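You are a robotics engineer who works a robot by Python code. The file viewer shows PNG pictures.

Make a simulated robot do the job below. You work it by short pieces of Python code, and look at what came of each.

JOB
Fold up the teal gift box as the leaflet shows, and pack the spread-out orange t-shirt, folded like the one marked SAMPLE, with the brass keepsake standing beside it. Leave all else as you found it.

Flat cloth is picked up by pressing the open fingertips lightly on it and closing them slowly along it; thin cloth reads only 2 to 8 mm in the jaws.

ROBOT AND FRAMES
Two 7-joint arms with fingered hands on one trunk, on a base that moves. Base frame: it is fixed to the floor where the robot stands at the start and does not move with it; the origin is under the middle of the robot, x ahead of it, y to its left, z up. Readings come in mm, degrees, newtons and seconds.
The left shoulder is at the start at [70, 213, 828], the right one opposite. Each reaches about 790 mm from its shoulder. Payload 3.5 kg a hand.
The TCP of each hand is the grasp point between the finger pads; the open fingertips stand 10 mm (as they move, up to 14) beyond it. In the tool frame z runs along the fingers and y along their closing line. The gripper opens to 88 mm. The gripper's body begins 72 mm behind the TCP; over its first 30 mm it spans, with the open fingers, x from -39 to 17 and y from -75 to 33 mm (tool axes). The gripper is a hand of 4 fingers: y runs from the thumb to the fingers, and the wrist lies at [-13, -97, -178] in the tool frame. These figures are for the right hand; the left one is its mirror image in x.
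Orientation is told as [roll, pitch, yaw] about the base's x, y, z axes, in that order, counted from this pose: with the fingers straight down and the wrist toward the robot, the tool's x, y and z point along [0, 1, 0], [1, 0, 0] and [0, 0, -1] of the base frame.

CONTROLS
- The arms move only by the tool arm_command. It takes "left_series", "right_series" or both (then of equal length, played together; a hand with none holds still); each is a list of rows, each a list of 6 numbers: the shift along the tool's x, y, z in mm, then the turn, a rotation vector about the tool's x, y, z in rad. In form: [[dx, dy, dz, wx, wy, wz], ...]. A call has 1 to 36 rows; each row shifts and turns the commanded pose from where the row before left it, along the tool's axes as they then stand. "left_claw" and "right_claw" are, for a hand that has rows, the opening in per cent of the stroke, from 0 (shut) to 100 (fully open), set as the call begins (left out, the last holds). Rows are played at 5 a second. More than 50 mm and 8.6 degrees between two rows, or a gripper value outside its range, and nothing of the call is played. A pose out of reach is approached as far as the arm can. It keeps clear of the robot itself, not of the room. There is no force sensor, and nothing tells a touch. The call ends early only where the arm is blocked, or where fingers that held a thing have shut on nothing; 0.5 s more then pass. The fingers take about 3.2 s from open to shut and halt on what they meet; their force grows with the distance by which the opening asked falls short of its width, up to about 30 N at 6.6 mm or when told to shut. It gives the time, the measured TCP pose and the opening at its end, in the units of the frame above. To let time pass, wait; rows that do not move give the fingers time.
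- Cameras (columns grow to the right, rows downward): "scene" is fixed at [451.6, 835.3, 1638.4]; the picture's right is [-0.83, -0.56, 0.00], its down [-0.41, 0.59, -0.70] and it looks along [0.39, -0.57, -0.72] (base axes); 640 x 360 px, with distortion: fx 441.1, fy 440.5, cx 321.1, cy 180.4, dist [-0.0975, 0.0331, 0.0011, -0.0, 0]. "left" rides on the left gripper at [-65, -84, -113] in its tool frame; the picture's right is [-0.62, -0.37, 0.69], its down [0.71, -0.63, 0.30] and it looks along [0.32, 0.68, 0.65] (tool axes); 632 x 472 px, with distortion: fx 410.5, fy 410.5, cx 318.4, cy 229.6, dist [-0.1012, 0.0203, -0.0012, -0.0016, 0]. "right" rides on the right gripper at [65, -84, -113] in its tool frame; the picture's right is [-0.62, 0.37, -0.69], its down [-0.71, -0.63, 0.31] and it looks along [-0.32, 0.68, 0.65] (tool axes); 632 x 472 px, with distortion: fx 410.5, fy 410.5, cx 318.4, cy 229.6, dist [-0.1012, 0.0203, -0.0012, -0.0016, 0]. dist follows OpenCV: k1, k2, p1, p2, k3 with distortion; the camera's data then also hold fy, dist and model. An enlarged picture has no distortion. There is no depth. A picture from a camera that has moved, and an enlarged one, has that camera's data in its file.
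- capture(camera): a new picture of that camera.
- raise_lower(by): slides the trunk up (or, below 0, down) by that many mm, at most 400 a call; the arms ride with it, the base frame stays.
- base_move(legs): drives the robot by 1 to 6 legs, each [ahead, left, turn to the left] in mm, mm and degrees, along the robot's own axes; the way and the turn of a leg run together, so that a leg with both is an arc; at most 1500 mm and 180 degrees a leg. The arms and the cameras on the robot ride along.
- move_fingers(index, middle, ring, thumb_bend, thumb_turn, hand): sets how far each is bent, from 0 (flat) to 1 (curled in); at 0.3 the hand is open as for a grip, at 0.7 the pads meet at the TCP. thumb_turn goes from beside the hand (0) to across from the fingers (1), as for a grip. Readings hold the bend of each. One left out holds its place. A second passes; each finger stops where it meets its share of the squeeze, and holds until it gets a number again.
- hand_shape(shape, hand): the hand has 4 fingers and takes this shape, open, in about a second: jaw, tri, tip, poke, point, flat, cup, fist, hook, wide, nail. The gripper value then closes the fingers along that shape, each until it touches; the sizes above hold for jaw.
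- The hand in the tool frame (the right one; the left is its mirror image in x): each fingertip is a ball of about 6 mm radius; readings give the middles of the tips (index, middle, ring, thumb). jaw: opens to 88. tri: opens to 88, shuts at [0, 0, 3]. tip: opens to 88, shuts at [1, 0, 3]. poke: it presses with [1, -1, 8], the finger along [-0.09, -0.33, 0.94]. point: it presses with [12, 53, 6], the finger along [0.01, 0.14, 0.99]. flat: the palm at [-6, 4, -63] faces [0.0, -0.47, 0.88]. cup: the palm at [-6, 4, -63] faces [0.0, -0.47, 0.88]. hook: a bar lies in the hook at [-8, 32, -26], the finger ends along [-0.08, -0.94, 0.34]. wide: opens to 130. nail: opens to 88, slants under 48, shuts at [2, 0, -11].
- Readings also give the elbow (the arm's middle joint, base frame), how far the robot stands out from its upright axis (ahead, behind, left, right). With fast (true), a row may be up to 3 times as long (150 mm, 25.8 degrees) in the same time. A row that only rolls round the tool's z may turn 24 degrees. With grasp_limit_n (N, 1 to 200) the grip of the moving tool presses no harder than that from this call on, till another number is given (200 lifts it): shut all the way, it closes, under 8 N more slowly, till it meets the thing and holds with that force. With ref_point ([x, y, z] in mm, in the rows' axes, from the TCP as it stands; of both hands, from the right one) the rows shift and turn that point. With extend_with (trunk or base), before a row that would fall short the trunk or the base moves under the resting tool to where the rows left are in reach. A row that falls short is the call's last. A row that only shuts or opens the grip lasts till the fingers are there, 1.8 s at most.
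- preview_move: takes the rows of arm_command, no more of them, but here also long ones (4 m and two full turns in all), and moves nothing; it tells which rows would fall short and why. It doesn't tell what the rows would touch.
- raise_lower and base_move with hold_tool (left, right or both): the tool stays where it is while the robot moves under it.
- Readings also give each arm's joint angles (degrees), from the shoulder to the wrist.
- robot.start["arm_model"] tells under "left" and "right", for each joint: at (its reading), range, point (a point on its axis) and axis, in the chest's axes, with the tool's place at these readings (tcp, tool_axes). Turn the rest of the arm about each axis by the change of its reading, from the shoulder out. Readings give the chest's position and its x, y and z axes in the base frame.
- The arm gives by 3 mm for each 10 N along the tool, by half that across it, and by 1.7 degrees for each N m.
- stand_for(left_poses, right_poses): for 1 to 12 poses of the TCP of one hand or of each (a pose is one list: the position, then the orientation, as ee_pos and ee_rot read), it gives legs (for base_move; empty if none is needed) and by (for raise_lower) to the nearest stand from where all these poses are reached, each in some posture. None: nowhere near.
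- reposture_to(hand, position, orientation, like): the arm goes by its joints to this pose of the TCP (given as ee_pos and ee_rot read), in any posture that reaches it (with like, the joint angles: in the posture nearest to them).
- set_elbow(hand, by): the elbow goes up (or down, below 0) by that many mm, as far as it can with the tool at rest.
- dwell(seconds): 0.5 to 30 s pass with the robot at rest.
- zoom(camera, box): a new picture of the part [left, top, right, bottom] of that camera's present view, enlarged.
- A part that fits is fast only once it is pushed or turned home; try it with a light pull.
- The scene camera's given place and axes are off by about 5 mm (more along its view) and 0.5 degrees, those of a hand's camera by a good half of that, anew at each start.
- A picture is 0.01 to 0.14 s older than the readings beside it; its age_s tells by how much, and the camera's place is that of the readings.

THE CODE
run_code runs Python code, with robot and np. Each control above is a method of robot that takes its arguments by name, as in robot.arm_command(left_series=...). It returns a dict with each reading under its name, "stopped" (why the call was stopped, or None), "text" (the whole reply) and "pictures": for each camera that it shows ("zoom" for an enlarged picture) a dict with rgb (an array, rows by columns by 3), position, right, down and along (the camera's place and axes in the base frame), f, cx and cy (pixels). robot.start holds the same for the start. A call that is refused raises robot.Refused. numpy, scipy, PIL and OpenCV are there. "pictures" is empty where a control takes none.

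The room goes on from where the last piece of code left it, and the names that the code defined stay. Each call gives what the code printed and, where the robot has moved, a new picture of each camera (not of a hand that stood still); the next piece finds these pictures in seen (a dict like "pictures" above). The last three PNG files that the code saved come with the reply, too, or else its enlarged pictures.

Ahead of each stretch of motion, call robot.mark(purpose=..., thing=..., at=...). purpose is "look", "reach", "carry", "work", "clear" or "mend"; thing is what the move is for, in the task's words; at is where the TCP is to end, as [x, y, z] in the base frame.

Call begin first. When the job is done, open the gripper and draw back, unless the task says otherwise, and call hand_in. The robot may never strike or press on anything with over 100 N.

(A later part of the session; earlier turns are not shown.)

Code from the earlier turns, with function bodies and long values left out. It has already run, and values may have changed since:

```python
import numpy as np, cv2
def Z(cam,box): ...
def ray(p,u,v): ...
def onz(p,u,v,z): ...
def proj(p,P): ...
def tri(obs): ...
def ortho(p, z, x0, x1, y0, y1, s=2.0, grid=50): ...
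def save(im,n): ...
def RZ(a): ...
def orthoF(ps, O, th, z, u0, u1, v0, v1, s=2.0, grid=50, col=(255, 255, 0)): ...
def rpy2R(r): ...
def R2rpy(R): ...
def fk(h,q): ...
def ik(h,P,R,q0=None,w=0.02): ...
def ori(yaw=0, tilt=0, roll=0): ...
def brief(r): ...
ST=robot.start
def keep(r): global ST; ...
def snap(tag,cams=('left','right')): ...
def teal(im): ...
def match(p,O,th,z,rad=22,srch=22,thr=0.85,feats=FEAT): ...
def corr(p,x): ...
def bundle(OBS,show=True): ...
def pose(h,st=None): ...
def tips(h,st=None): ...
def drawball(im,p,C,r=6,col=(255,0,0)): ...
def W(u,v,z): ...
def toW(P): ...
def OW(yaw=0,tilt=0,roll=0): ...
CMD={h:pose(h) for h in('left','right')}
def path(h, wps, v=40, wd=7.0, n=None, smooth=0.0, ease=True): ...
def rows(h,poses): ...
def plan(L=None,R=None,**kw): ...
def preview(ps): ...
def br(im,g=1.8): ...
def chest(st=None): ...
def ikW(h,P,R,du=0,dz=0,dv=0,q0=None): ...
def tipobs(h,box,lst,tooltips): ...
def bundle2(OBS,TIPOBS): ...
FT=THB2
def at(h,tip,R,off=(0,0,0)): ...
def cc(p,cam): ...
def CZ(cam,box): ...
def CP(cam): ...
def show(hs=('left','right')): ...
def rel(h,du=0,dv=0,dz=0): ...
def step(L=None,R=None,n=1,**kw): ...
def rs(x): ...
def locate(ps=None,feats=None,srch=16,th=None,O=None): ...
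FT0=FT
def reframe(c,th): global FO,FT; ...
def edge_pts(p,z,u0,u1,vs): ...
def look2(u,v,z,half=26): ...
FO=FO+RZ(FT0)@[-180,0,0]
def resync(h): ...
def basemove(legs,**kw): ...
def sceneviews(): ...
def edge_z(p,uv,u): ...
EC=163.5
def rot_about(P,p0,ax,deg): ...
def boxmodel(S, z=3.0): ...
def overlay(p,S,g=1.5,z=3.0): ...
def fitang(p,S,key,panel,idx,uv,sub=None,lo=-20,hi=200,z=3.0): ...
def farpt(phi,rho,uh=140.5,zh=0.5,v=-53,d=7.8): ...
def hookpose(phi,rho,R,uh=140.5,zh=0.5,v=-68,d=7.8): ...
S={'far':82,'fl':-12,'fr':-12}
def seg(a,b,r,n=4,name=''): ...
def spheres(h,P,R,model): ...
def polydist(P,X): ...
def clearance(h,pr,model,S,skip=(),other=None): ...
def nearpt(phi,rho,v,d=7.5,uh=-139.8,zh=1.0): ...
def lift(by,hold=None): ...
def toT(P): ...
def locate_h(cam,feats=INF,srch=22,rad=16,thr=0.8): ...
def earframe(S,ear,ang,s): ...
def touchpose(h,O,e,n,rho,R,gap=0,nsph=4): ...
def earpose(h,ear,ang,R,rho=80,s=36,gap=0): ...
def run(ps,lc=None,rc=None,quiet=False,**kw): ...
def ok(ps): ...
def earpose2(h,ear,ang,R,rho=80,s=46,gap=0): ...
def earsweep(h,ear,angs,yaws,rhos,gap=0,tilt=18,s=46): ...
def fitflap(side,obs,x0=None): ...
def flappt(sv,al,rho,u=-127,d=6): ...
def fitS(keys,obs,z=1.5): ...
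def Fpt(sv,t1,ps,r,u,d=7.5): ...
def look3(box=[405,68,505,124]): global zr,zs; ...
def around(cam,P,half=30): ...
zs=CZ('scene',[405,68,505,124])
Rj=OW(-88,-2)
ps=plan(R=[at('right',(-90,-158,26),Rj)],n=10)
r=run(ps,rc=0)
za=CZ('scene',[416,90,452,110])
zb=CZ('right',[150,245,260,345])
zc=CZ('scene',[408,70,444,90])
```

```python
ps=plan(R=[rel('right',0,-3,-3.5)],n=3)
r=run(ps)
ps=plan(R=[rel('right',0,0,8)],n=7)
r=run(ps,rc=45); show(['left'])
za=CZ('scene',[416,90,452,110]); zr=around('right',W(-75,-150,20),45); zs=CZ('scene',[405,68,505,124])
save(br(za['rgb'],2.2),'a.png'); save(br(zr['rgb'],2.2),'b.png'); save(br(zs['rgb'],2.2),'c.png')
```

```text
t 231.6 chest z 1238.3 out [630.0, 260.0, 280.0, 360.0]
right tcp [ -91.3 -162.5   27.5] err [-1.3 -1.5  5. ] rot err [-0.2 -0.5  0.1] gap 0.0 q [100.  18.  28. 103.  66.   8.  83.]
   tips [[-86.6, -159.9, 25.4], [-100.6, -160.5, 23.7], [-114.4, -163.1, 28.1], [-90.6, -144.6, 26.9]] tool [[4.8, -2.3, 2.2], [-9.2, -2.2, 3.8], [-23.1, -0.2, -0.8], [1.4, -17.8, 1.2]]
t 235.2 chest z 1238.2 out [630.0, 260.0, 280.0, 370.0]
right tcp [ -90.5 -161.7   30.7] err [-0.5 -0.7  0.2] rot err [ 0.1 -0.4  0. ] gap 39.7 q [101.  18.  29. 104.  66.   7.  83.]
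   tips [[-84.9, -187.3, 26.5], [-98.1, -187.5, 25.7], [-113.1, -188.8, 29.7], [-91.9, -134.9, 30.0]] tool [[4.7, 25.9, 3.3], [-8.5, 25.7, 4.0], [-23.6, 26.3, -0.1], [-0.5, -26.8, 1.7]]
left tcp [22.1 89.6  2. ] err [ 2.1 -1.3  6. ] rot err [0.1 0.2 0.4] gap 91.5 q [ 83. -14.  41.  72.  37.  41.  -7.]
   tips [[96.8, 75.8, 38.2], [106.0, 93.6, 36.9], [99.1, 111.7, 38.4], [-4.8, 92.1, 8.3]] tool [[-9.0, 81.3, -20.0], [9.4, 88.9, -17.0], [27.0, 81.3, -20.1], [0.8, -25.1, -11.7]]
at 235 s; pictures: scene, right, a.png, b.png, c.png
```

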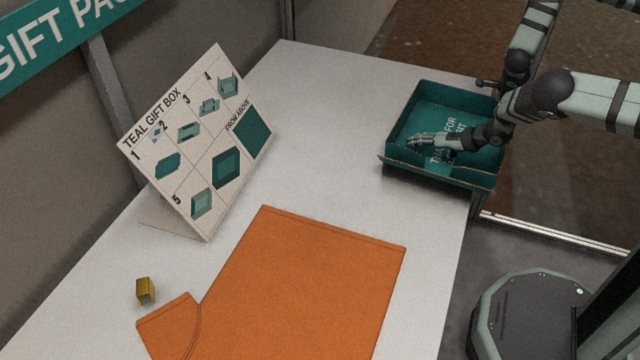

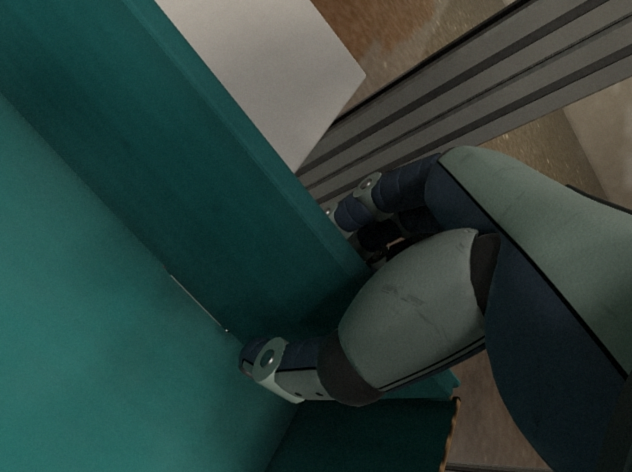

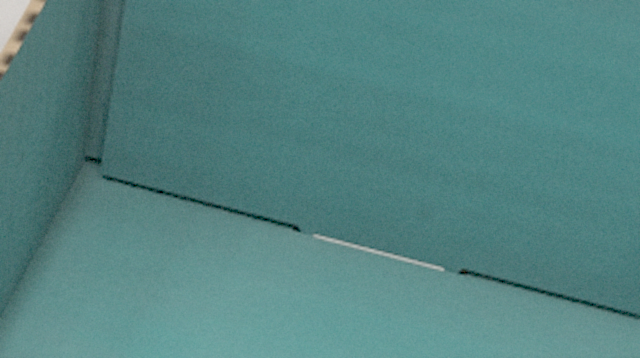

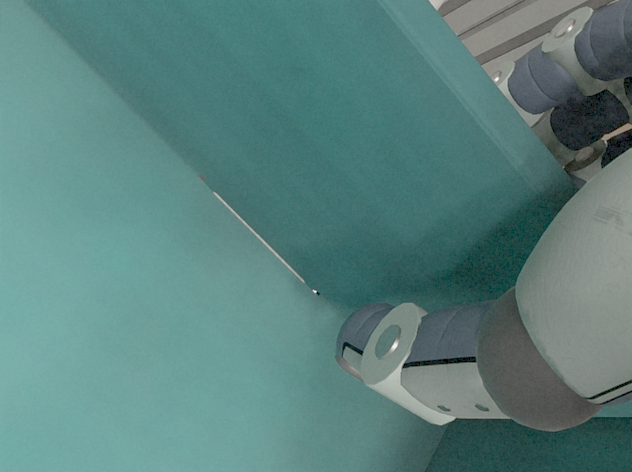

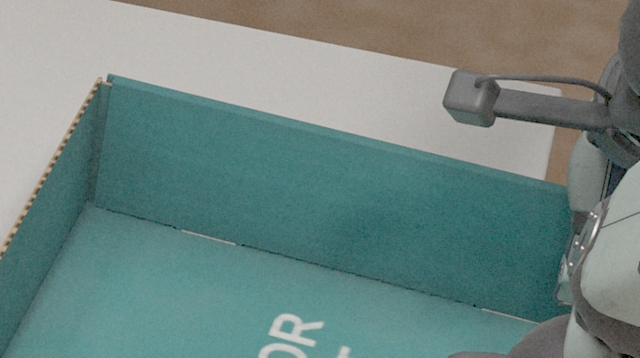

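```python
res=locate_h('left',srch=16); 
S['R']=(90,90,90); S['far']=S['near']=86; S['fr']=S['nr']=90
reframe(*res); show()
zt=CZ('scene',[370,60,530,200]); save(overlay(zt,S,1.8,1.5),'a.png'); save(overlay(CP('right'),S,1.8,1.5),'b.png')
print('box centre in T',toT(FO).round(1),np.degrees(FT-FT0).round(2))
for yw in(-90,-75,90):
  for u in(-20,-60):
    for (v,z) in[(325,100),(210,130),(160,26)]:
        print(yw,u,v,z,ikW('left',*at('left',(u,v,z),OW(yw,0)),q0=ST['left_joint angles']))
print(robot.start['arm_model']['left']['range'])
```

```text
left n 5 shift (1.9+5j) turn -0.94 res 0.18
left tcp [18.8 84.9  2. ] err [ 2.1 -1.2  6. ] rot err [0.1 0.2 0.4] gap 91.5 q [ 83. -14.  41.  72.  37.  41.  -7.]
   tips [[93.8, 72.3, 38.2], [102.7, 90.3, 36.9], [95.4, 108.3, 38.4], [-8.1, 87.0, 8.3]] tool [[-9.0, 81.3, -20.0], [9.4, 88.9, -17.0], [27.0, 81.3, -20.1], [0.8, -25.1, -11.7]]
right tcp [ -89.7 -168.1   30.7] err [-0.5 -0.7  0.2] rot err [ 0.1 -0.4  0. ] gap 39.7 q [101.  18.  29. 104.  66.   7.  83.]
   tips [[-83.6, -193.6, 26.5], [-96.8, -194.1, 25.7], [-111.9, -195.6, 29.7], [-91.5, -141.4, 30.0]] tool [[4.7, 25.9, 3.3], [-8.5, 25.7, 4.0], [-23.6, 26.3, -0.1], [-0.5, -26.8, 1.7]]
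box centre in T [-191.4    0.6    0. ] -4.04
-90 -20 325 100 (array([107.,  21.,  11.,  77., -24., -40., -96.]), np.float64(0.0), array([-197.,  451.,  492.]), array([ -7., 424., 273.]))
-90 -20 210 130 (array([111.,  13.,  22.,  85., -14., -32., -90.]), np.float64(0.0), array([-186.,  404.,  516.]), array([ -7., 309., 303.]))
-90 -20 160 26 (array([ 93.,   1.,  18.,  68., -21., -27., -85.]), np.float64(0.0), array([-165.,  348.,  427.]), array([ -7., 259., 199.]))
-90 -60 325 100 (array([ 112.,   24.,   10.,   90.,  -20.,  -34., -102.]), np.float64(0.0), array([-209.,  465.,  513.]), array([-47., 424., 273.]))
-90 -60 210 130 (array([114.,  17.,  24.,  96.,  -8., -26., -95.]), np.float64(0.0), array([-196.,  424.,  530.]), array([-47., 309., 303.]))
-90 -60 160 26 (array([ 97.,   3.,  19.,  81., -19., -19., -89.]), np.float64(0.0), array([-166.,  359.,  447.]), array([-47., 259., 199.]))
-75 -20 325 100 (array([110.,  25.,  14.,  86., -17., -28., -90.]), np.float64(0.0), array([-208.,  469.,  503.]), array([-33., 424., 273.]))
-75 -20 210 130 (array([112.,  17.,  26.,  92.,  -7., -19., -83.]), np.float64(0.0), array([-194.,  423.,  522.]), array([-33., 309., 303.]))
-75 -20 160 26 (array([ 96.,   3.,  21.,  77., -16., -13., -77.]), np.float64(0.0), array([-166.,  359.,  440.]), array([-33., 259., 199.]))
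-75 -60 325 100 (array([114.,  29.,  13.,  97., -14., -22., -96.]), np.float64(0.0), array([-224.,  487.,  517.]), array([-73., 424., 273.]))
-75 -60 210 130 (array([115.,  22.,  28., 103.,  -3., -12., -86.]), np.float64(0.0), array([-205.,  444.,  530.]), array([-73., 309., 303.]))
-75 -60 160 26 (array([ 98.,   6.,  22.,  89., -15.,  -5., -81.]), np.float64(0.0), array([-168.,  371.,  453.]), array([-73., 259., 199.]))
90 -20 325 100 (array([99., -3., 43., 71., 82., -9., 65.]), np.float64(0.0), array([-166.,  315.,  459.]), array([-32., 230., 273.]))
90 -20 210 130 (array([103., -21.,  40.,  63.,  82., -25.,  69.]), np.float64(12.0), array([-185.,  226.,  474.]), array([-39., 126., 306.]))
90 -20 160 26 (array([ 55., -21., 143.,  21.,  61., 104.,   3.]), np.float64(0.0), array([-218.,  225.,  301.]), array([-32.,  65., 199.]))
90 -60 325 100 (array([101.,   0.,  44.,  86.,  82.,  -7.,  76.]), np.float64(0.0), array([-167.,  332.,  474.]), array([-72., 230., 273.]))
90 -60 210 130 (array([106., -21.,  43.,  74.,  82., -25.,  78.]), np.float64(0.0), array([-188.,  225.,  488.]), array([-72., 115., 303.]))
90 -60 160 26 (array([ 54., -21., 145.,  19.,  82., 105.,  23.]), np.float64(21.0), array([-221.,  226.,  296.]), array([-63.,  75., 186.]))
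[[-66.0, 170.0], [-23.0, 147.0], [-147.0, 147.0], [2.0, 144.0], [-84.0, 84.0], [-115.0, 115.0], [-172.0, 172.0]]
at 235 s; pictures: a.png, b.png
```

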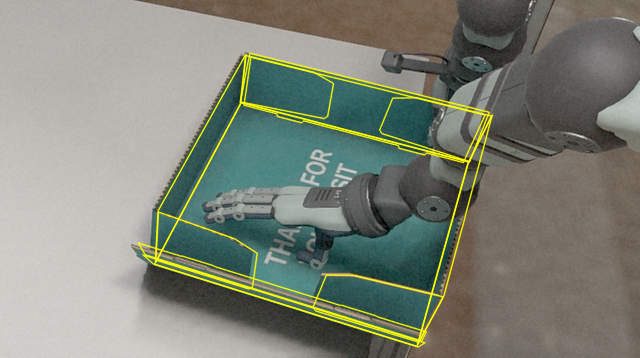

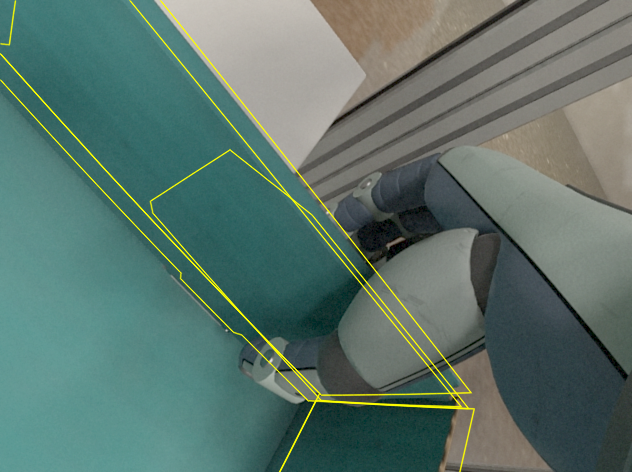

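```python
reframe(3+0j,np.radians(0.4))
robot.mark(purpose='reach',thing='left end flap of the teal gift box',at=W(-25,333,101).tolist())
RL=OW(-90,0)
ps=plan(L=[at('left',(15,85,70),OW(-10,8)),at('left',(0,130,150),OW(-35,4))],R=[at('right',(-92,-163,70),Rj),at('right',(-70,-158,104),Rj)],v=24,wd=7,smooth=0.6)
print(len(ps['left']),ok(ps))
r=run(ps)
r=keep(robot.hand_shape(shape='jaw',hand='left'))
ps=plan(L=[at('left',(-15,260,165),OW(-70,0)),at('left',(-25,338,150),RL),at('left',(-25,338,101),RL)],R=[at('right',(-5,-154,100),Rj),at('right',(-5,-154,92),Rj)],v=24,wd=7,smooth=0.7)
print(len(ps['left']))
if ok(ps): r=run(ps,lc=100,rc=0)
save(overlay(CP('left'),S,1.6,1.5),'a.png'); save(overlay(CP('right'),S,1.8,1.5),'b.png'); save(overlay(CZ('scene',[340,50,530,210]),S,1.8,1.5),'c.png')
```

```text
9 True
t 238.0 chest z 1238.0 out [610.0, 260.0, 300.0, 360.0]
left tcp [ -0.3 129.6 149.2] err [-0.3 -0.4 -0.8] rot err [-0.1 -0.2  0.4] gap 93.1 q [114.   7.  40. 102.  15.  18. -39.]
   tips [[60.1, 76.9, 175.1], [77.0, 87.7, 172.7], [80.5, 106.6, 175.2], [-23.0, 144.1, 159.4]] tool [[-9.0, 81.3, -20.0], [9.4, 88.9, -17.0], [27.0, 81.3, -20.1], [-0.9, -26.1, -12.1]]
right tcp [ -71.2 -158.3  104.1] err [-1.2 -0.3  0.1] rot err [ 0.1 -0.3  0. ] gap 39.7 q [114.  18.  29. 109.  68.  -2.  81.]
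   tips [[-65.3, -183.9, 99.9], [-78.5, -184.2, 99.1], [-93.6, -185.6, 103.1], [-72.9, -131.5, 103.4]] tool [[4.7, 25.9, 3.3], [-8.5, 25.7, 4.0], [-23.6, 26.3, -0.1], [-0.5, -26.8, 1.7]]
13
t 242.6 chest z 1239.6 out [580.0, 260.0, 400.0, 340.0]
left tcp [-25.4 338.6 100.4] err [-0.4  0.6 -0.6] rot err [ 0.1 -0.2  0.1] gap 85.8 q [ 108.   26.   16.   81.  -14.  -40. -103.]
   tips [[-30.7, 288.8, 98.5], [-16.7, 288.6, 97.1], [-2.8, 288.3, 100.5], [-25.3, 389.3, 99.5]] tool [[-5.4, 49.8, 1.8], [8.6, 50.0, 3.3], [22.5, 50.3, -0.1], [0.1, -50.7, 1.0]]
right tcp [  -5.6 -154.2   92.4] err [-0.6 -0.2  0.4] rot err [ 0.  -0.2 -0.1] gap 0.0 q [108.  12.  27.  89.  65.  -8.  70.]
   tips [[0.0, -155.3, 89.4], [-15.3, -155.7, 88.6], [-27.9, -158.5, 92.8], [-5.5, -148.8, 89.9]] tool [[5.6, 1.5, 3.0], [-9.7, 1.3, 3.7], [-22.4, 3.4, -0.6], [0.4, -5.2, 2.7]]
at 243 s; pictures: scene, right, left, a.png, b.png, c.png
```

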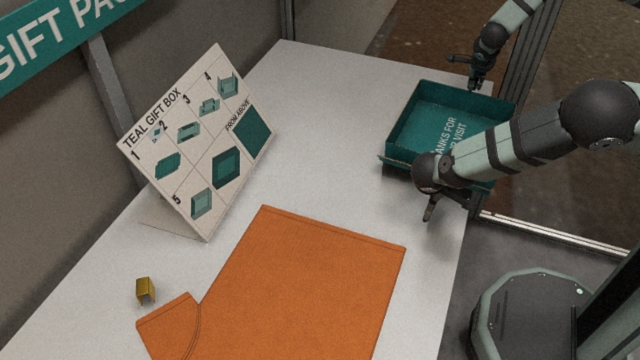

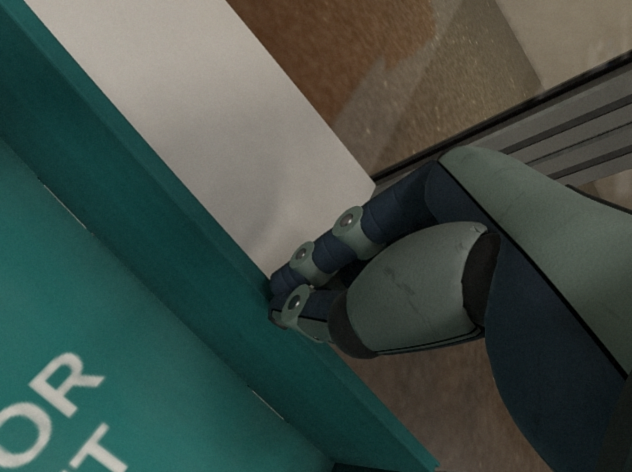

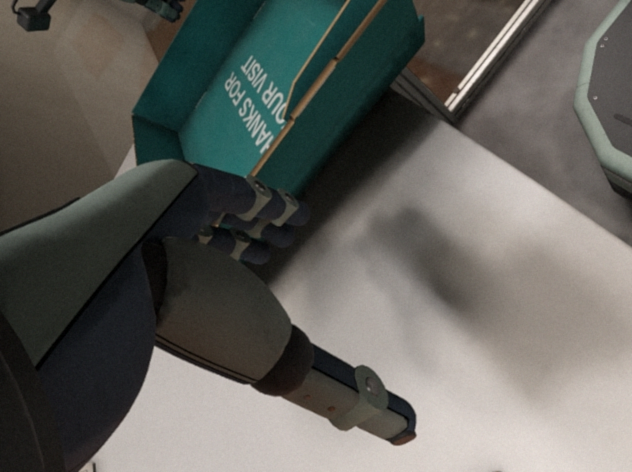

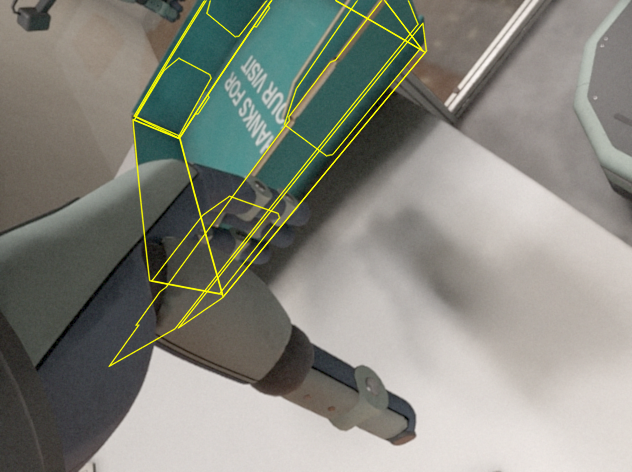

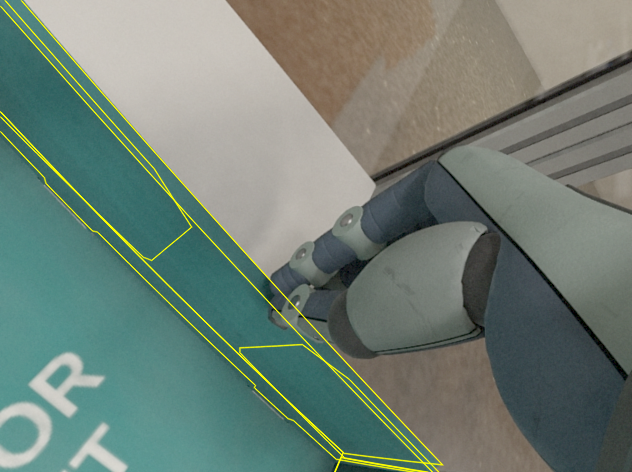

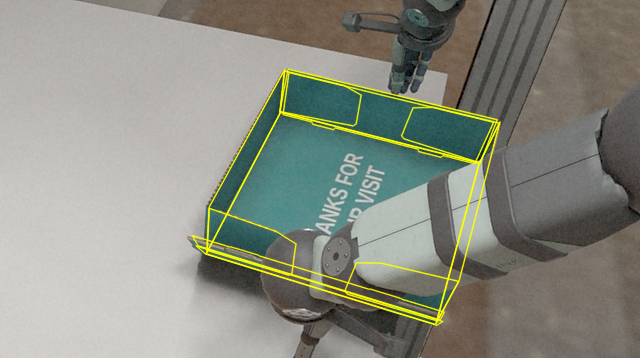

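```python
za0=CZ('scene',[416,90,452,110]); zn0=CZ('scene',[466,101,502,121])
robot.mark(purpose='work',thing='right inner wall of the teal gift box',at=W(-5,-159,77).tolist())
ps=plan(R=[at('right',(-5,-159,86),Rj),at('right',(-5,-159,76),Rj)],v=5)
r=run(ps)
za=CZ('scene',[416,90,452,110]); zn=CZ('scene',[466,101,502,121])
save(np.vstack([br(za0['rgb'],2.2)[130:],br(za['rgb'],2.2)[130:]]),'a.png'); save(np.vstack([br(zn0['rgb'],2.2)[100:],br(zn['rgb'],2.2)[100:]]),'b.png')
```

```text
t 244.3 chest z 1239.6 out [580.0, 260.0, 410.0, 350.0]
right tcp [  -5.2 -160.    81.4] err [-0.2 -1.   5.4] rot err [-0.3 -0.5 -0.2] gap 0.0 q [107.  13.  26.  88.  64.  -7.  70.]
   tips [[0.6, -158.4, 80.1], [-14.3, -159.1, 80.0], [-28.3, -161.8, 81.1], [-5.8, -160.7, 81.2]] tool [[5.8, -1.3, 1.4], [-9.1, -1.2, 1.3], [-23.2, 0.8, 0.1], [-0.7, 0.7, 0.2]]
at 244 s; pictures: scene, right, a.png, b.png
```

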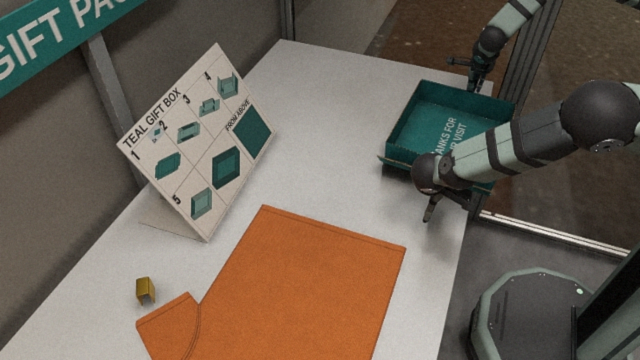

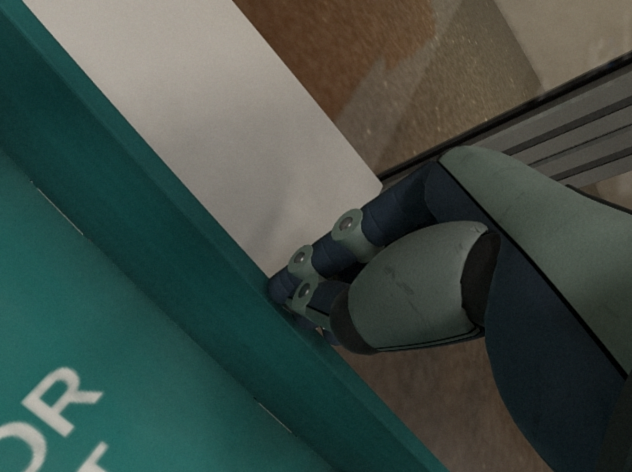

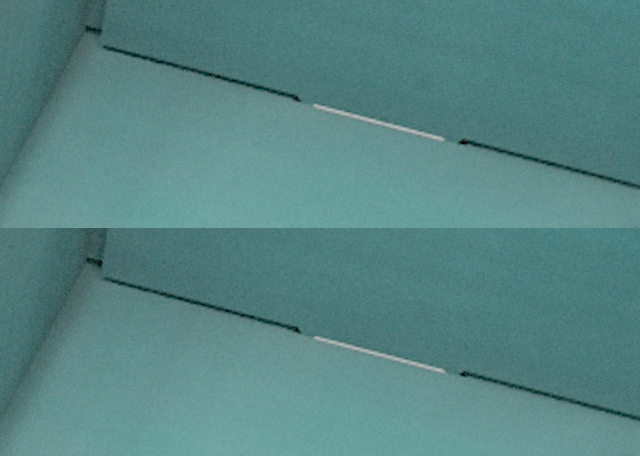

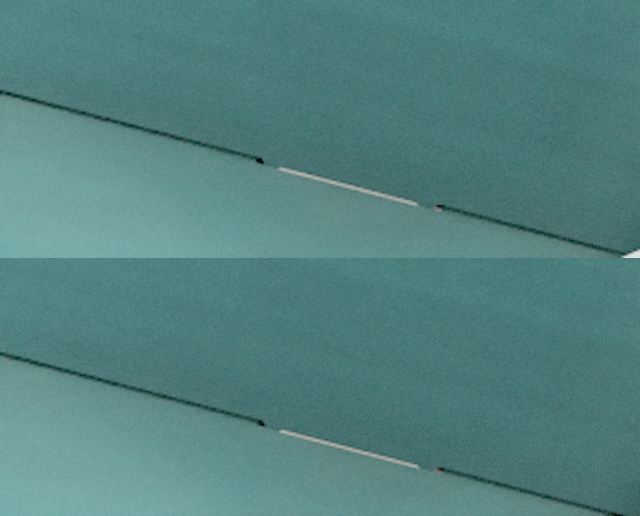

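```python
robot.mark(purpose='reach',thing='floor of the teal gift box',at=W(-10,-45,8).tolist())
R0_=OW(0,0)
ps=plan(R=[at('right',(-5,-156,100),Rj),at('right',(-7,-95,98),OW(-55,0)),at('right',(-10,-48,35),OW(-5,0)),at('right',(-10,-45,14),R0_),at('right',(-10,-45,3),R0_)],v=[12,20,20,10,5],wd=8,smooth=0.6)
print(len(ps['right']))
if ok(ps): r=run(ps)
MT=np.array([8.6,50,3.3])
def Lp(x,z,u=-16): return at('left',(u,EC-x,z),RL,MT)
way=[(-106,98),(-79,116),(-35,129)]
for t1,psi in[(86,22),(87,40),(87,60)]:
    q=Fpt(1,t1,psi,52,-16); way.append((EC-q[1],q[2]))
print(np.round(way,1))
if not r['bad']:
    robot.mark(purpose='work',thing='left end wall of the teal gift box',at=W(-25,165,120).tolist())
    ps=plan(L=[Lp(*w) for w in way],v=9,smooth=0.7); print(len(ps['left']))
    if ok(ps): r=run(ps); show(['right'])
zl=CP('left'); zs=CZ('scene',[360,90,520,200])
save(br(zl['rgb'],1.8),'a.png'); save(br(zs['rgb'],1.8),'b.png')
```

```text
19
t 248.3 chest z 1239.4 out [570.0, 260.0, 410.0, 310.0]
right tcp [ -9.3 -45.    9. ] err [ 0.7 -0.   6. ] rot err [ 0.2 -0.6 -0.2] gap 0.0 q [104.   9.  11. 104.  11.  38.  -2.]
   tips [[-9.1, -38.5, 6.6], [-9.2, -55.1, 6.8], [-7.5, -68.0, 9.0], [-11.1, -45.5, 10.2]] tool [[6.5, 0.1, 2.4], [-10.1, 0.1, 2.2], [-23.0, 1.9, -0.1], [-0.5, -1.8, -1.2]]
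[[-106.    98. ]
 [ -79.   116. ]
 [ -35.   129. ]
 [   4.8  133. ]
 [  23.7  127.1]
 [  39.1  115.2]]
22
t 253.2 chest z 1239.1 out [560.0, 260.0, 320.0, 310.0]
left tcp [-25.5 176.9 119.2] err [-0.9  2.6  0.7] rot err [ 0.1 -0.2  0.1] gap 85.4 q [109.  11.  28.  85.  -8. -28. -90.]
   tips [[-30.8, 127.7, 116.9], [-16.0, 128.5, 116.6], [-2.9, 126.7, 119.3], [-26.3, 226.6, 118.0]] tool [[-5.4, 49.2, 2.2], [9.4, 48.4, 2.6], [22.5, 50.3, -0.1], [-0.7, -49.7, 1.3]]
right tcp [ -9.  -45.3   8.8] err [ 1.  -0.3  5.8] rot err [ 0.1 -0.5 -0.1] gap 0.3 q [104.   9.  11. 104.  11.  38.  -2.]
   tips [[-8.9, -38.8, 6.4], [-8.9, -55.4, 6.6], [-7.2, -68.3, 8.9], [-12.4, -46.1, 10.2]] tool [[6.5, 0.1, 2.4], [-10.1, 0.1, 2.2], [-23.0, 1.9, -0.1], [-0.8, -3.4, -1.4]]
at 253 s; pictures: scene, right, left, a.png, b.png
```

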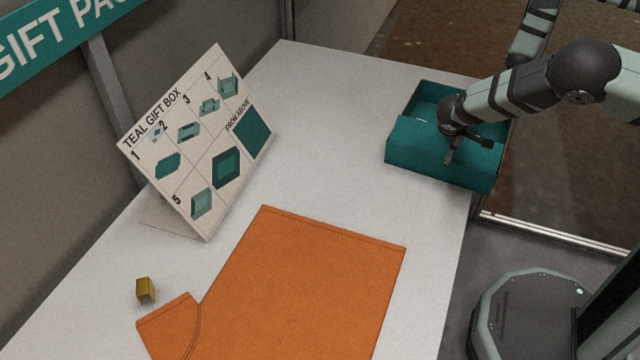

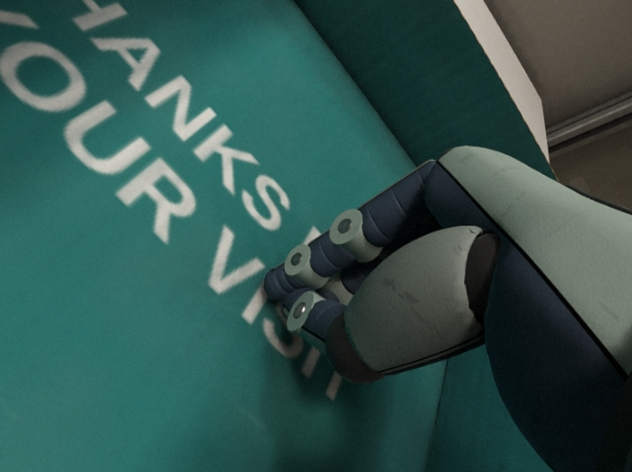

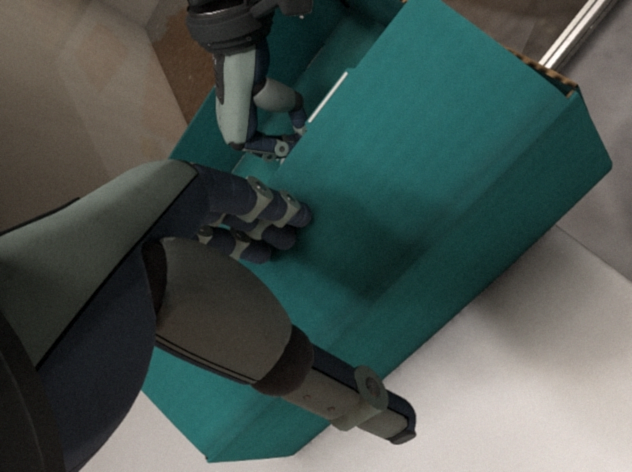

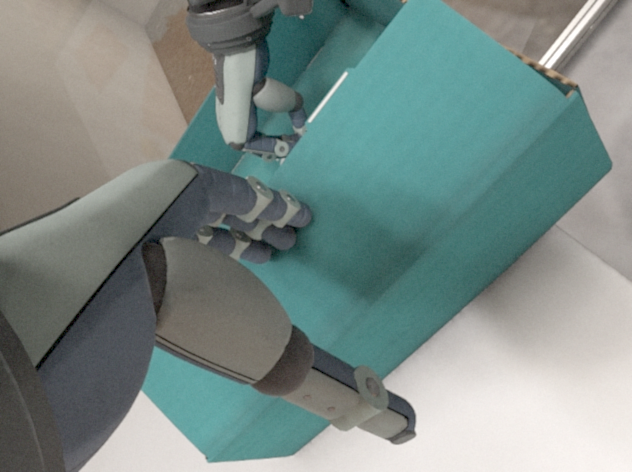

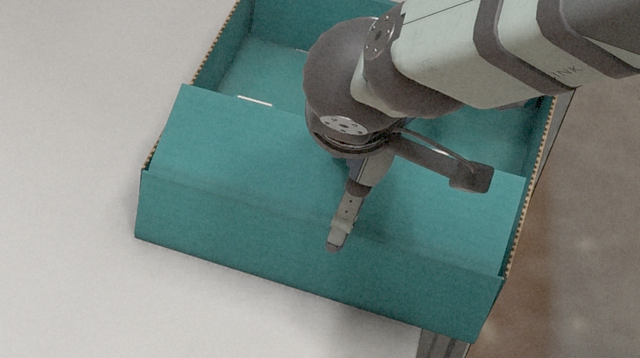

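```python
fitS(['L1','L2'],[(zs,'Lo',1,(141,169)),(zs,'Lo',2,(504,278)),(zs,'Li',1,(182,83)),(zs,'Li',10,(527,178)),(zl,'Lo',2,(577,88)),(zl,'Lo',1,(206,459))])
save(overlay(zl,S,1.8,1.5),'a.png'); save(overlay(zs,S,1.8,1.5),'b.png')
print(toW(onz(zs,135,236,FO[2])).round(1),toW(onz(zs,477,344,FO[2])).round(1),toW(onz(zl,611,167,FO[2])).round(1),toW(onz(zl,293,456,FO[2])).round(1))
```

```text
{'L1': np.float64(92.3), 'L2': np.float64(22.4)} res mm [ 6.1  1.3  0.2 -2.7 -2.3 -1.2  2.5 -1.  -3.5  6.7 -0.8  3.8]
[144.2 161.8   0. ] [-141.8  164.7    0. ] [-145.5  159.5    0. ] [137.9 160.6   0. ]
at 253 s; pictures: a.png, b.png
```

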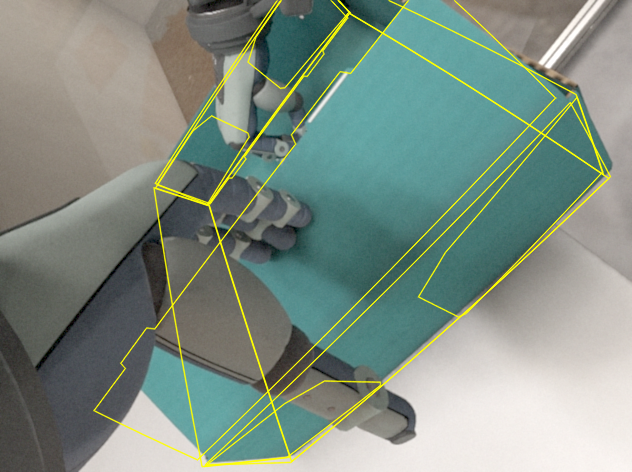

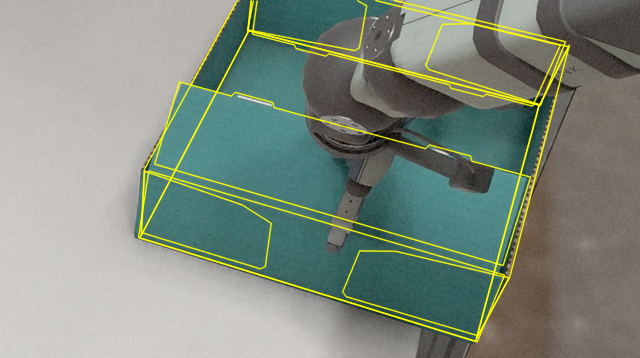

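```python
reframe(0-2.5j,0)
S['L']=(91,28,28)
fitS(['L1','L2'],[(zs,'Lo',1,(141,169)),(zs,'Lo',2,(504,278)),(zs,'Li',1,(182,83)),(zs,'Li',10,(527,178)),(zl,'Lo',2,(577,88)),(zl,'Lo',1,(206,459)),(zl,'Li',9,(359,67))])
save(overlay(zl,S,1.8,1.5),'a.png'); show(['left'])
for psi in(45,55,65,80,95,110,128): q=Fpt(1,90,psi,54,-16); print(psi,round(EC-q[1],1),q[2].round(1))
```

```text
{'L1': np.float64(89.8), 'L2': np.float64(48.3)} res mm [ 5.9  1.6  0.1 -2.3  3.  -0.6  0.9 -2.4 -2.9  7.  -0.7  4.5 -2.8  3.9]
left tcp [-25.5 179.4 119.2] err [-0.9  2.6  0.7] rot err [ 0.1 -0.2  0.1] gap 85.4 q [109.  11.  28.  85.  -8. -28. -90.]
   tips [[-30.8, 130.2, 116.9], [-16.0, 131.0, 116.6], [-2.9, 129.2, 119.3], [-26.3, 229.1, 118.0]] tool [[-5.4, 49.2, 2.2], [9.4, 48.4, 2.6], [22.5, 50.3, -0.1], [-0.7, -49.7, 1.3]]
45 35.8 124.4
55 43.4 117.8
65 49.8 109.9
80 56.7 96.5
95 60.0 81.8
110 59.5 66.9
128 53.9 50.0
at 253 s; pictures: a.png
```

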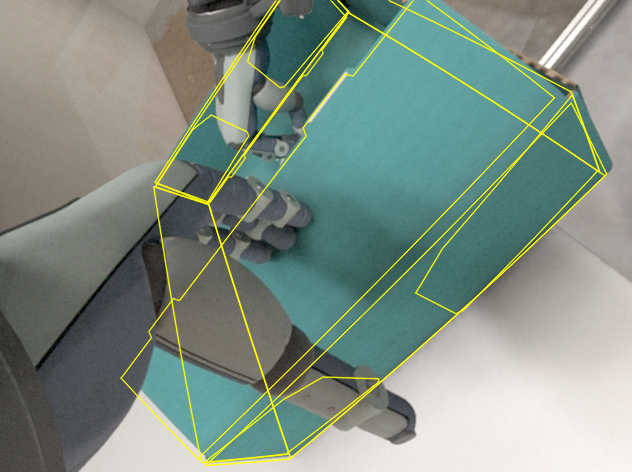

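```python
robot.mark(purpose='work',thing='left inner wall of the teal gift box',at=W(-25,165,75).tolist())
way=[]
for t1,psi in[(89,62),(87,80),(84,100)]:
    q=Fpt(1,t1,psi,48,-16,d=4); way.append((EC-q[1],q[2]))
print(np.round(way,1))
ps=plan(L=[Lp(*w) for w in way],v=6,smooth=0.7)
if ok(ps): r=run(ps); show(['right'])
zl=CP('left'); zs=CZ('scene',[360,90,520,200])
save(br(zl['rgb'],1.8),'a.png'); save(br(zs['rgb'],1.8),'b.png')
```

```text
[[ 42.5 107.3]
 [ 46.6  94.6]
 [ 45.8  79.6]]
t 255.3 chest z 1239.2 out [560.0, 260.0, 310.0, 310.0]
left tcp [-24.8 167.1  84.9] err [-0.2 -0.6  2. ] rot err [-0.3 -0.3 -0. ] gap 85.8 q [103.   8.  28.  81.  -9. -27. -91.]
   tips [[-30.2, 117.9, 83.0], [-13.9, 112.4, 82.2], [-2.3, 116.8, 85.4], [-25.5, 216.8, 83.4]] tool [[-5.4, 49.2, 2.2], [10.9, 54.6, 3.1], [22.5, 50.3, -0.1], [-0.7, -49.7, 1.3]]
right tcp [ -9.2 -42.5   8.8] err [0.8 0.  5.8] rot err [ 0.3 -0.5 -0.1] gap 0.3 q [104.   9.  11. 104.  11.  38.  -2.]
   tips [[-9.0, -35.9, 6.4], [-10.7, -51.9, 7.4], [-7.3, -65.5, 8.8], [-12.6, -43.3, 10.2]] tool [[6.5, 0.1, 2.4], [-9.5, -1.5, 1.3], [-23.0, 1.9, -0.1], [-0.8, -3.4, -1.4]]
at 255 s; pictures: scene, left, a.png, b.png
```

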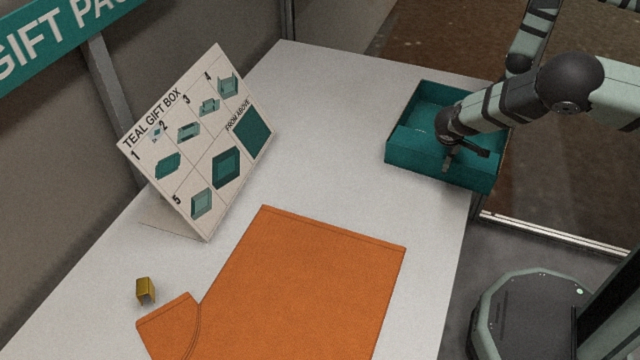

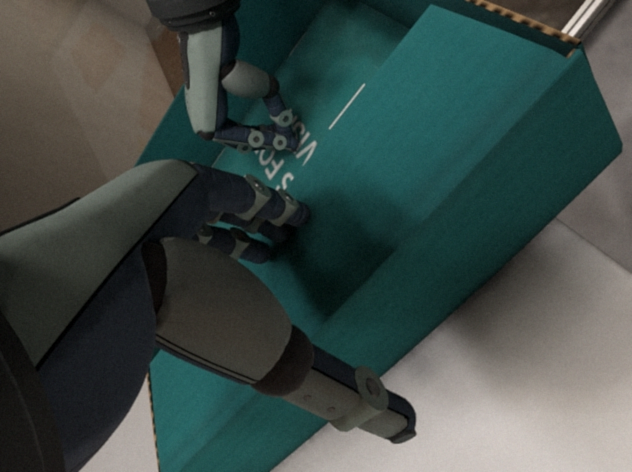

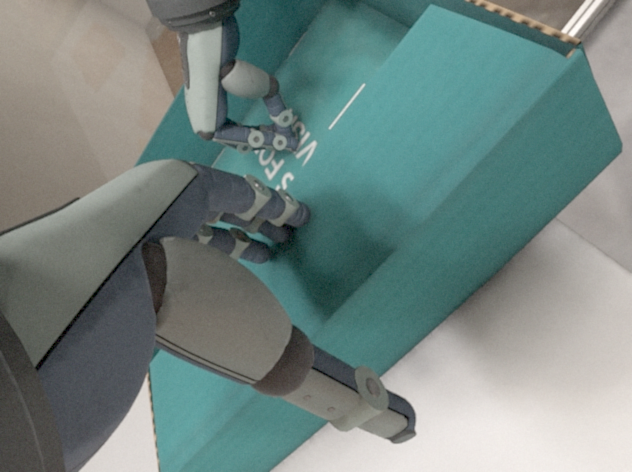

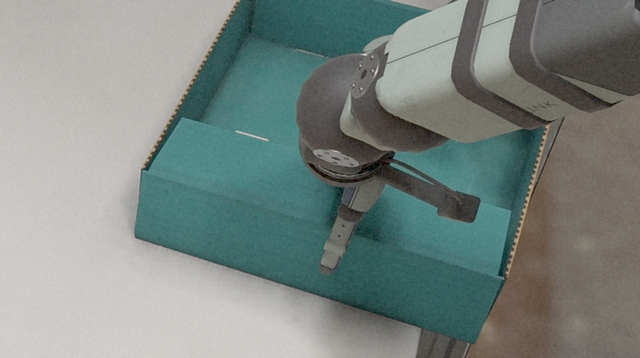

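```python
z1=CZ('left',[500,0,620,90]); z2=CZ('scene',[385,125,425,148]); z3=CZ('scene',[465,150,505,173])
save(br(z1['rgb'],2.0),'a.png'); save(br(z2['rgb'],2.0),'b.png'); save(br(z3['rgb'],2.0),'c.png')
fitS(['L1','L2'],[(zs,'Lo',1,(141,169)),(zs,'Lo',2,(504,278)),(zs,'Li',1,(183,117)),(zs,'Li',10,(511,211)),(zl,'Lo',2,(581,45)),(zl,'Li',10,(432,4))])
```

```text
{'L1': np.float64(88.1), 'L2': np.float64(92.4)} res mm [ 5.2  3.  -0.4 -0.7  1.5 -0.1  1.5 -2.3 -1.3  8.  -1.   4.2]
at 255 s; pictures: a.png, b.png, c.png
```

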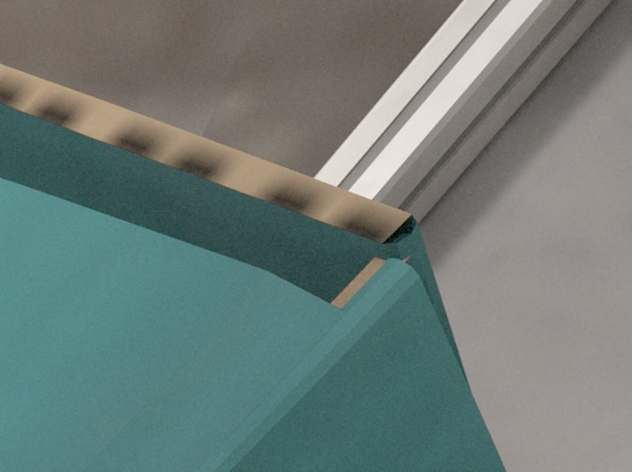

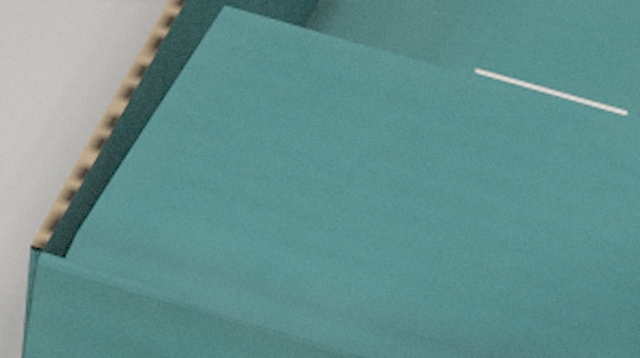

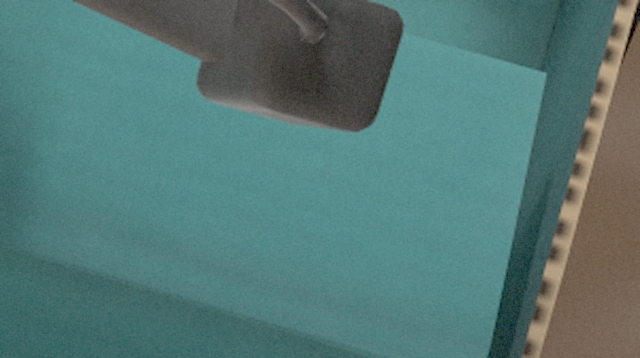

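```python
way=[]
for t1,psi,r_ in[(88,112,50),(89,132,55)]:
    q=Fpt(1,t1,psi,r_,-16,d=4); way.append((EC-q[1]-3,q[2]))
print(np.round(way,1))
ps=plan(L=[Lp(*w) for w in way],v=6,smooth=0.7)
if ok(ps): r=run(ps)
zl=CP('left'); save(br(zl['rgb'],1.8),'a.png')
e=(pose('left')[0]-CMD['left'][0])@RZ(FT)
if not r['bad'] and e[2]<4.5:
    robot.mark(purpose='work',thing='left inner wall of the teal gift box',at=W(-25,152,26).tolist())
    ps=plan(L=[at('left',(-25,152,26),RL)],n=11)
    ps['left']+=[ps['left'][-1]]*2
    if ok(ps): r=run(ps,lc=0); show(['right'])
zl=CP('left'); zs=CZ('scene',[360,90,520,200])
save(br(zl['rgb'],1.8),'b.png'); save(br(zs['rgb'],1.8),'c.png')
```

```text
[[48.9 65. ]
 [46.7 44.1]]
t 257.3 chest z 1239.2 out [560.0, 260.0, 300.0, 310.0]
left tcp [-24.6 164.8  50.6] err [ 0.  -2.   3.2] rot err [-0.7 -0.4 -0. ] gap 85.8 q [ 97.   7.  27.  76. -11. -26. -92.]
   tips [[-29.2, 114.5, 49.5], [-15.3, 114.7, 48.0], [-2.1, 114.5, 51.5], [-23.8, 215.8, 48.4]] tool [[-4.6, 50.3, 1.7], [9.3, 50.1, 3.3], [22.5, 50.3, -0.1], [0.8, -51.0, 1.6]]
t 260.4 chest z 1239.1 out [560.0, 260.0, 290.0, 310.0]
left tcp [-24.2 154.7  26.9] err [0.8 2.7 0.9] rot err [ 0.1 -0.2  0.2] gap 52.2 q [ 93.   4.  27.  71. -10. -26. -92.]
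   tips [[-28.7, 112.4, 23.2], [-14.6, 110.7, 22.4], [-1.3, 113.4, 26.9], [-24.1, 172.0, 24.5]] tool [[-4.7, 42.3, 3.6], [9.4, 44.0, 4.5], [22.7, 41.4, 0.0], [0.1, -17.3, 2.5]]
right tcp [ -8.7 -41.9   9. ] err [1.3 0.6 6. ] rot err [ 0.2 -0.6 -0.1] gap 3.2 q [104.   9.  11. 104.  11.  38.  -2.]
   tips [[-8.5, -35.4, 6.6], [-9.9, -51.1, 6.7], [-6.8, -64.9, 9.0], [-12.5, -44.0, 10.3]] tool [[6.5, 0.1, 2.4], [-9.2, -1.2, 2.2], [-23.0, 1.9, -0.1], [-2.1, -3.8, -1.4]]
at 261 s; pictures: scene, left, a.png, b.png, c.png
```

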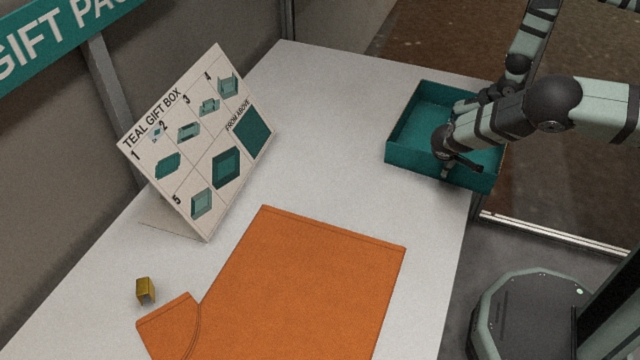

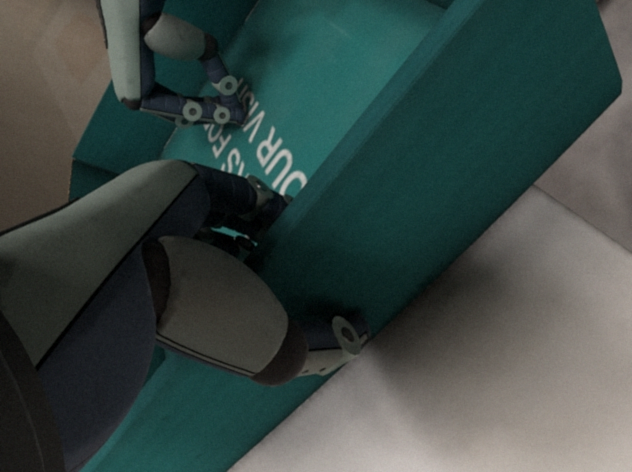

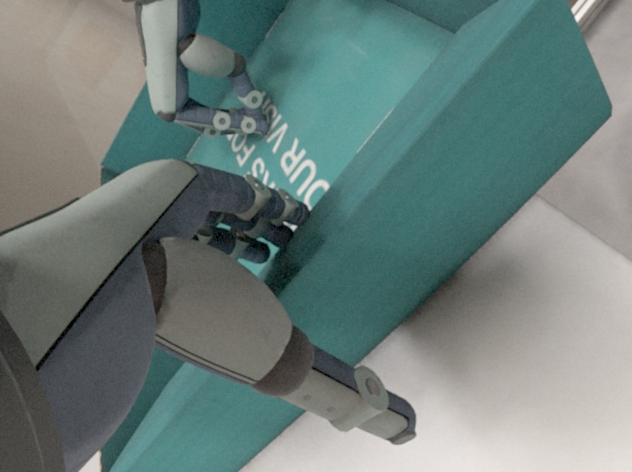

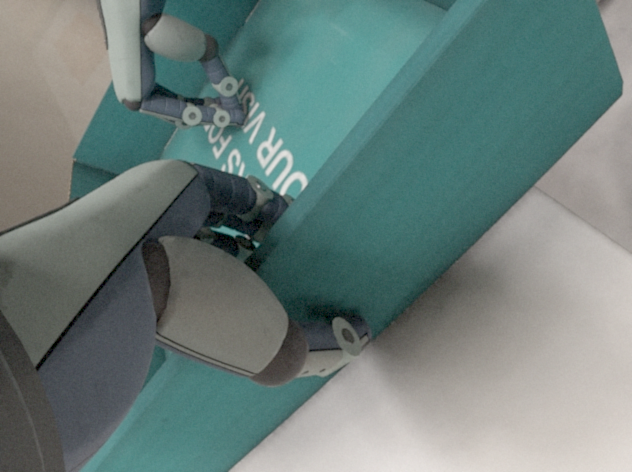

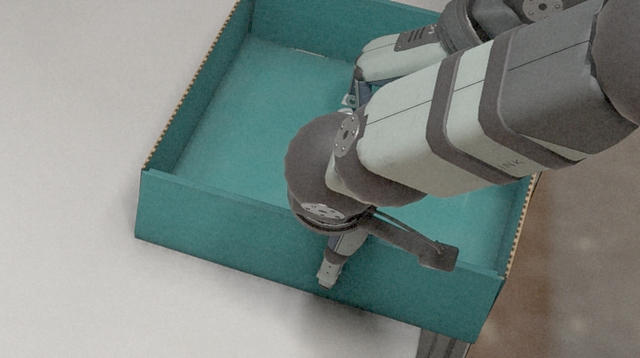

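```python
ps=plan(L=[rel('left',0,0,3)],n=4)
ps['left']+=[ps['left'][-1]]*10
r=run(ps,lc=0); show(['right'])
zl=CP('left'); zs=CZ('scene',[360,90,520,200])
save(br(zl['rgb'],1.8),'b.png'); save(br(zs['rgb'],1.8),'c.png')
```

```text
t 263.6 chest z 1239.3 out [560.0, 260.0, 290.0, 310.0]
left tcp [-25.2 155.7  27. ] err [-0.2  3.7 -2. ] rot err [ 0.4 -0.1  0.3] gap 25.9 q [ 93.   4.  27.  71. -10. -26. -92.]
   tips [[-30.2, 126.3, 24.1], [-16.1, 125.7, 23.8], [-2.3, 127.0, 26.4], [-26.0, 160.3, 26.7]] tool [[-5.1, 29.4, 2.7], [9.0, 30.0, 3.0], [22.8, 28.8, 0.5], [-0.8, -4.6, 0.4]]
right tcp [ -9.  -44.9   8.5] err [ 1.  -2.4  5.5] rot err [-0.2 -0.5 -0.2] gap 1.6 q [104.   9.  11. 104.  11.  38.  -2.]
   tips [[-11.2, -39.5, 6.3], [-10.2, -54.1, 6.3], [-7.1, -67.9, 8.7], [-13.2, -47.2, 9.9]] tool [[5.4, -2.3, 2.1], [-9.2, -1.2, 2.2], [-23.0, 1.9, -0.1], [-2.3, -4.2, -1.4]]
at 264 s; pictures: scene, left, b.png, c.png
```

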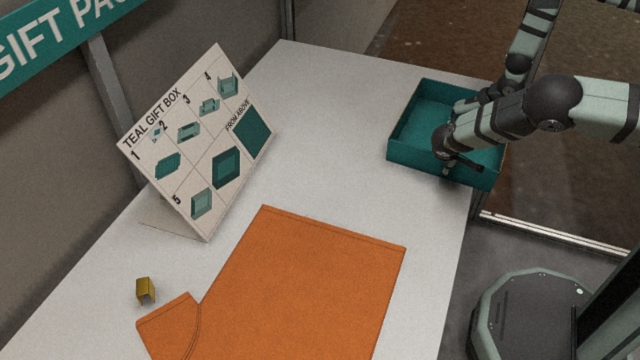

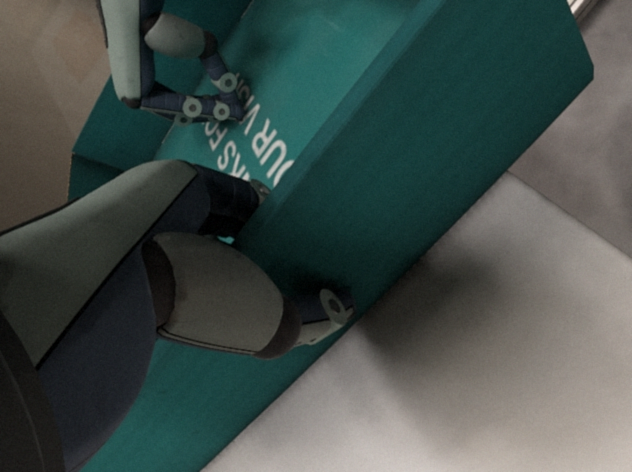

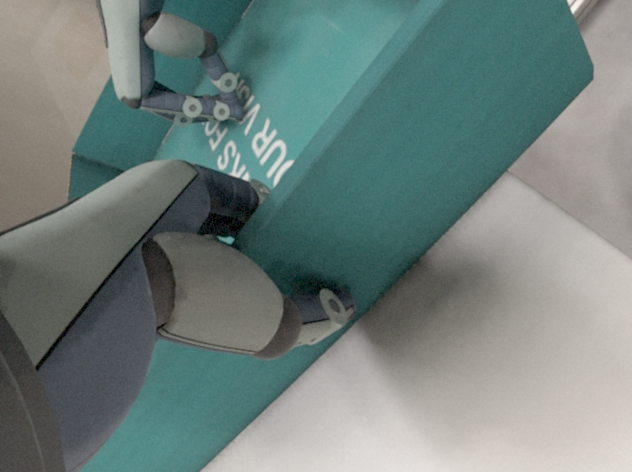

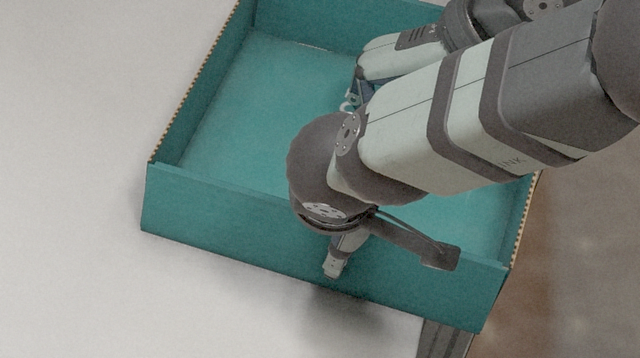

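```python
ps=plan(L=[rel('left',0,9,-3)],n=8)
ps['left']+=[ps['left'][-1]]*8
r=run(ps,lc=0); show(['right'])
zl=CP('left'); zs=CZ('scene',[360,90,520,200])
save(br(zl['rgb'],1.8),'b.png'); save(br(zs['rgb'],1.8),'c.png')
```

```text
t 266.9 chest z 1239.2 out [560.0, 260.0, 290.0, 310.0]
left tcp [-25.5 159.6  27. ] err [-0.5 -1.4  1. ] rot err [-0.1 -0.2 -0. ] gap 23.0 q [ 93.   5.  26.  71. -11. -26. -92.]
   tips [[-29.5, 131.0, 24.0], [-16.5, 129.6, 24.1], [-2.7, 130.8, 26.7], [-25.2, 158.5, 25.9]] tool [[-4.0, 28.6, 3.1], [9.0, 30.0, 3.0], [22.8, 28.8, 0.5], [0.3, 1.1, 1.1]]
right tcp [ -9.  -44.8   8.4] err [ 1.  -2.3  5.4] rot err [-0.  -0.5 -0.2] gap 1.6 q [104.   9.  11. 104.  11.  38.  -2.]
   tips [[-11.3, -39.4, 6.3], [-10.3, -54.0, 6.2], [-7.2, -67.8, 8.5], [-13.3, -47.1, 9.7]] tool [[5.4, -2.3, 2.1], [-9.2, -1.2, 2.2], [-23.0, 1.9, -0.1], [-2.3, -4.2, -1.4]]
at 267 s; pictures: scene, left, b.png, c.png
```

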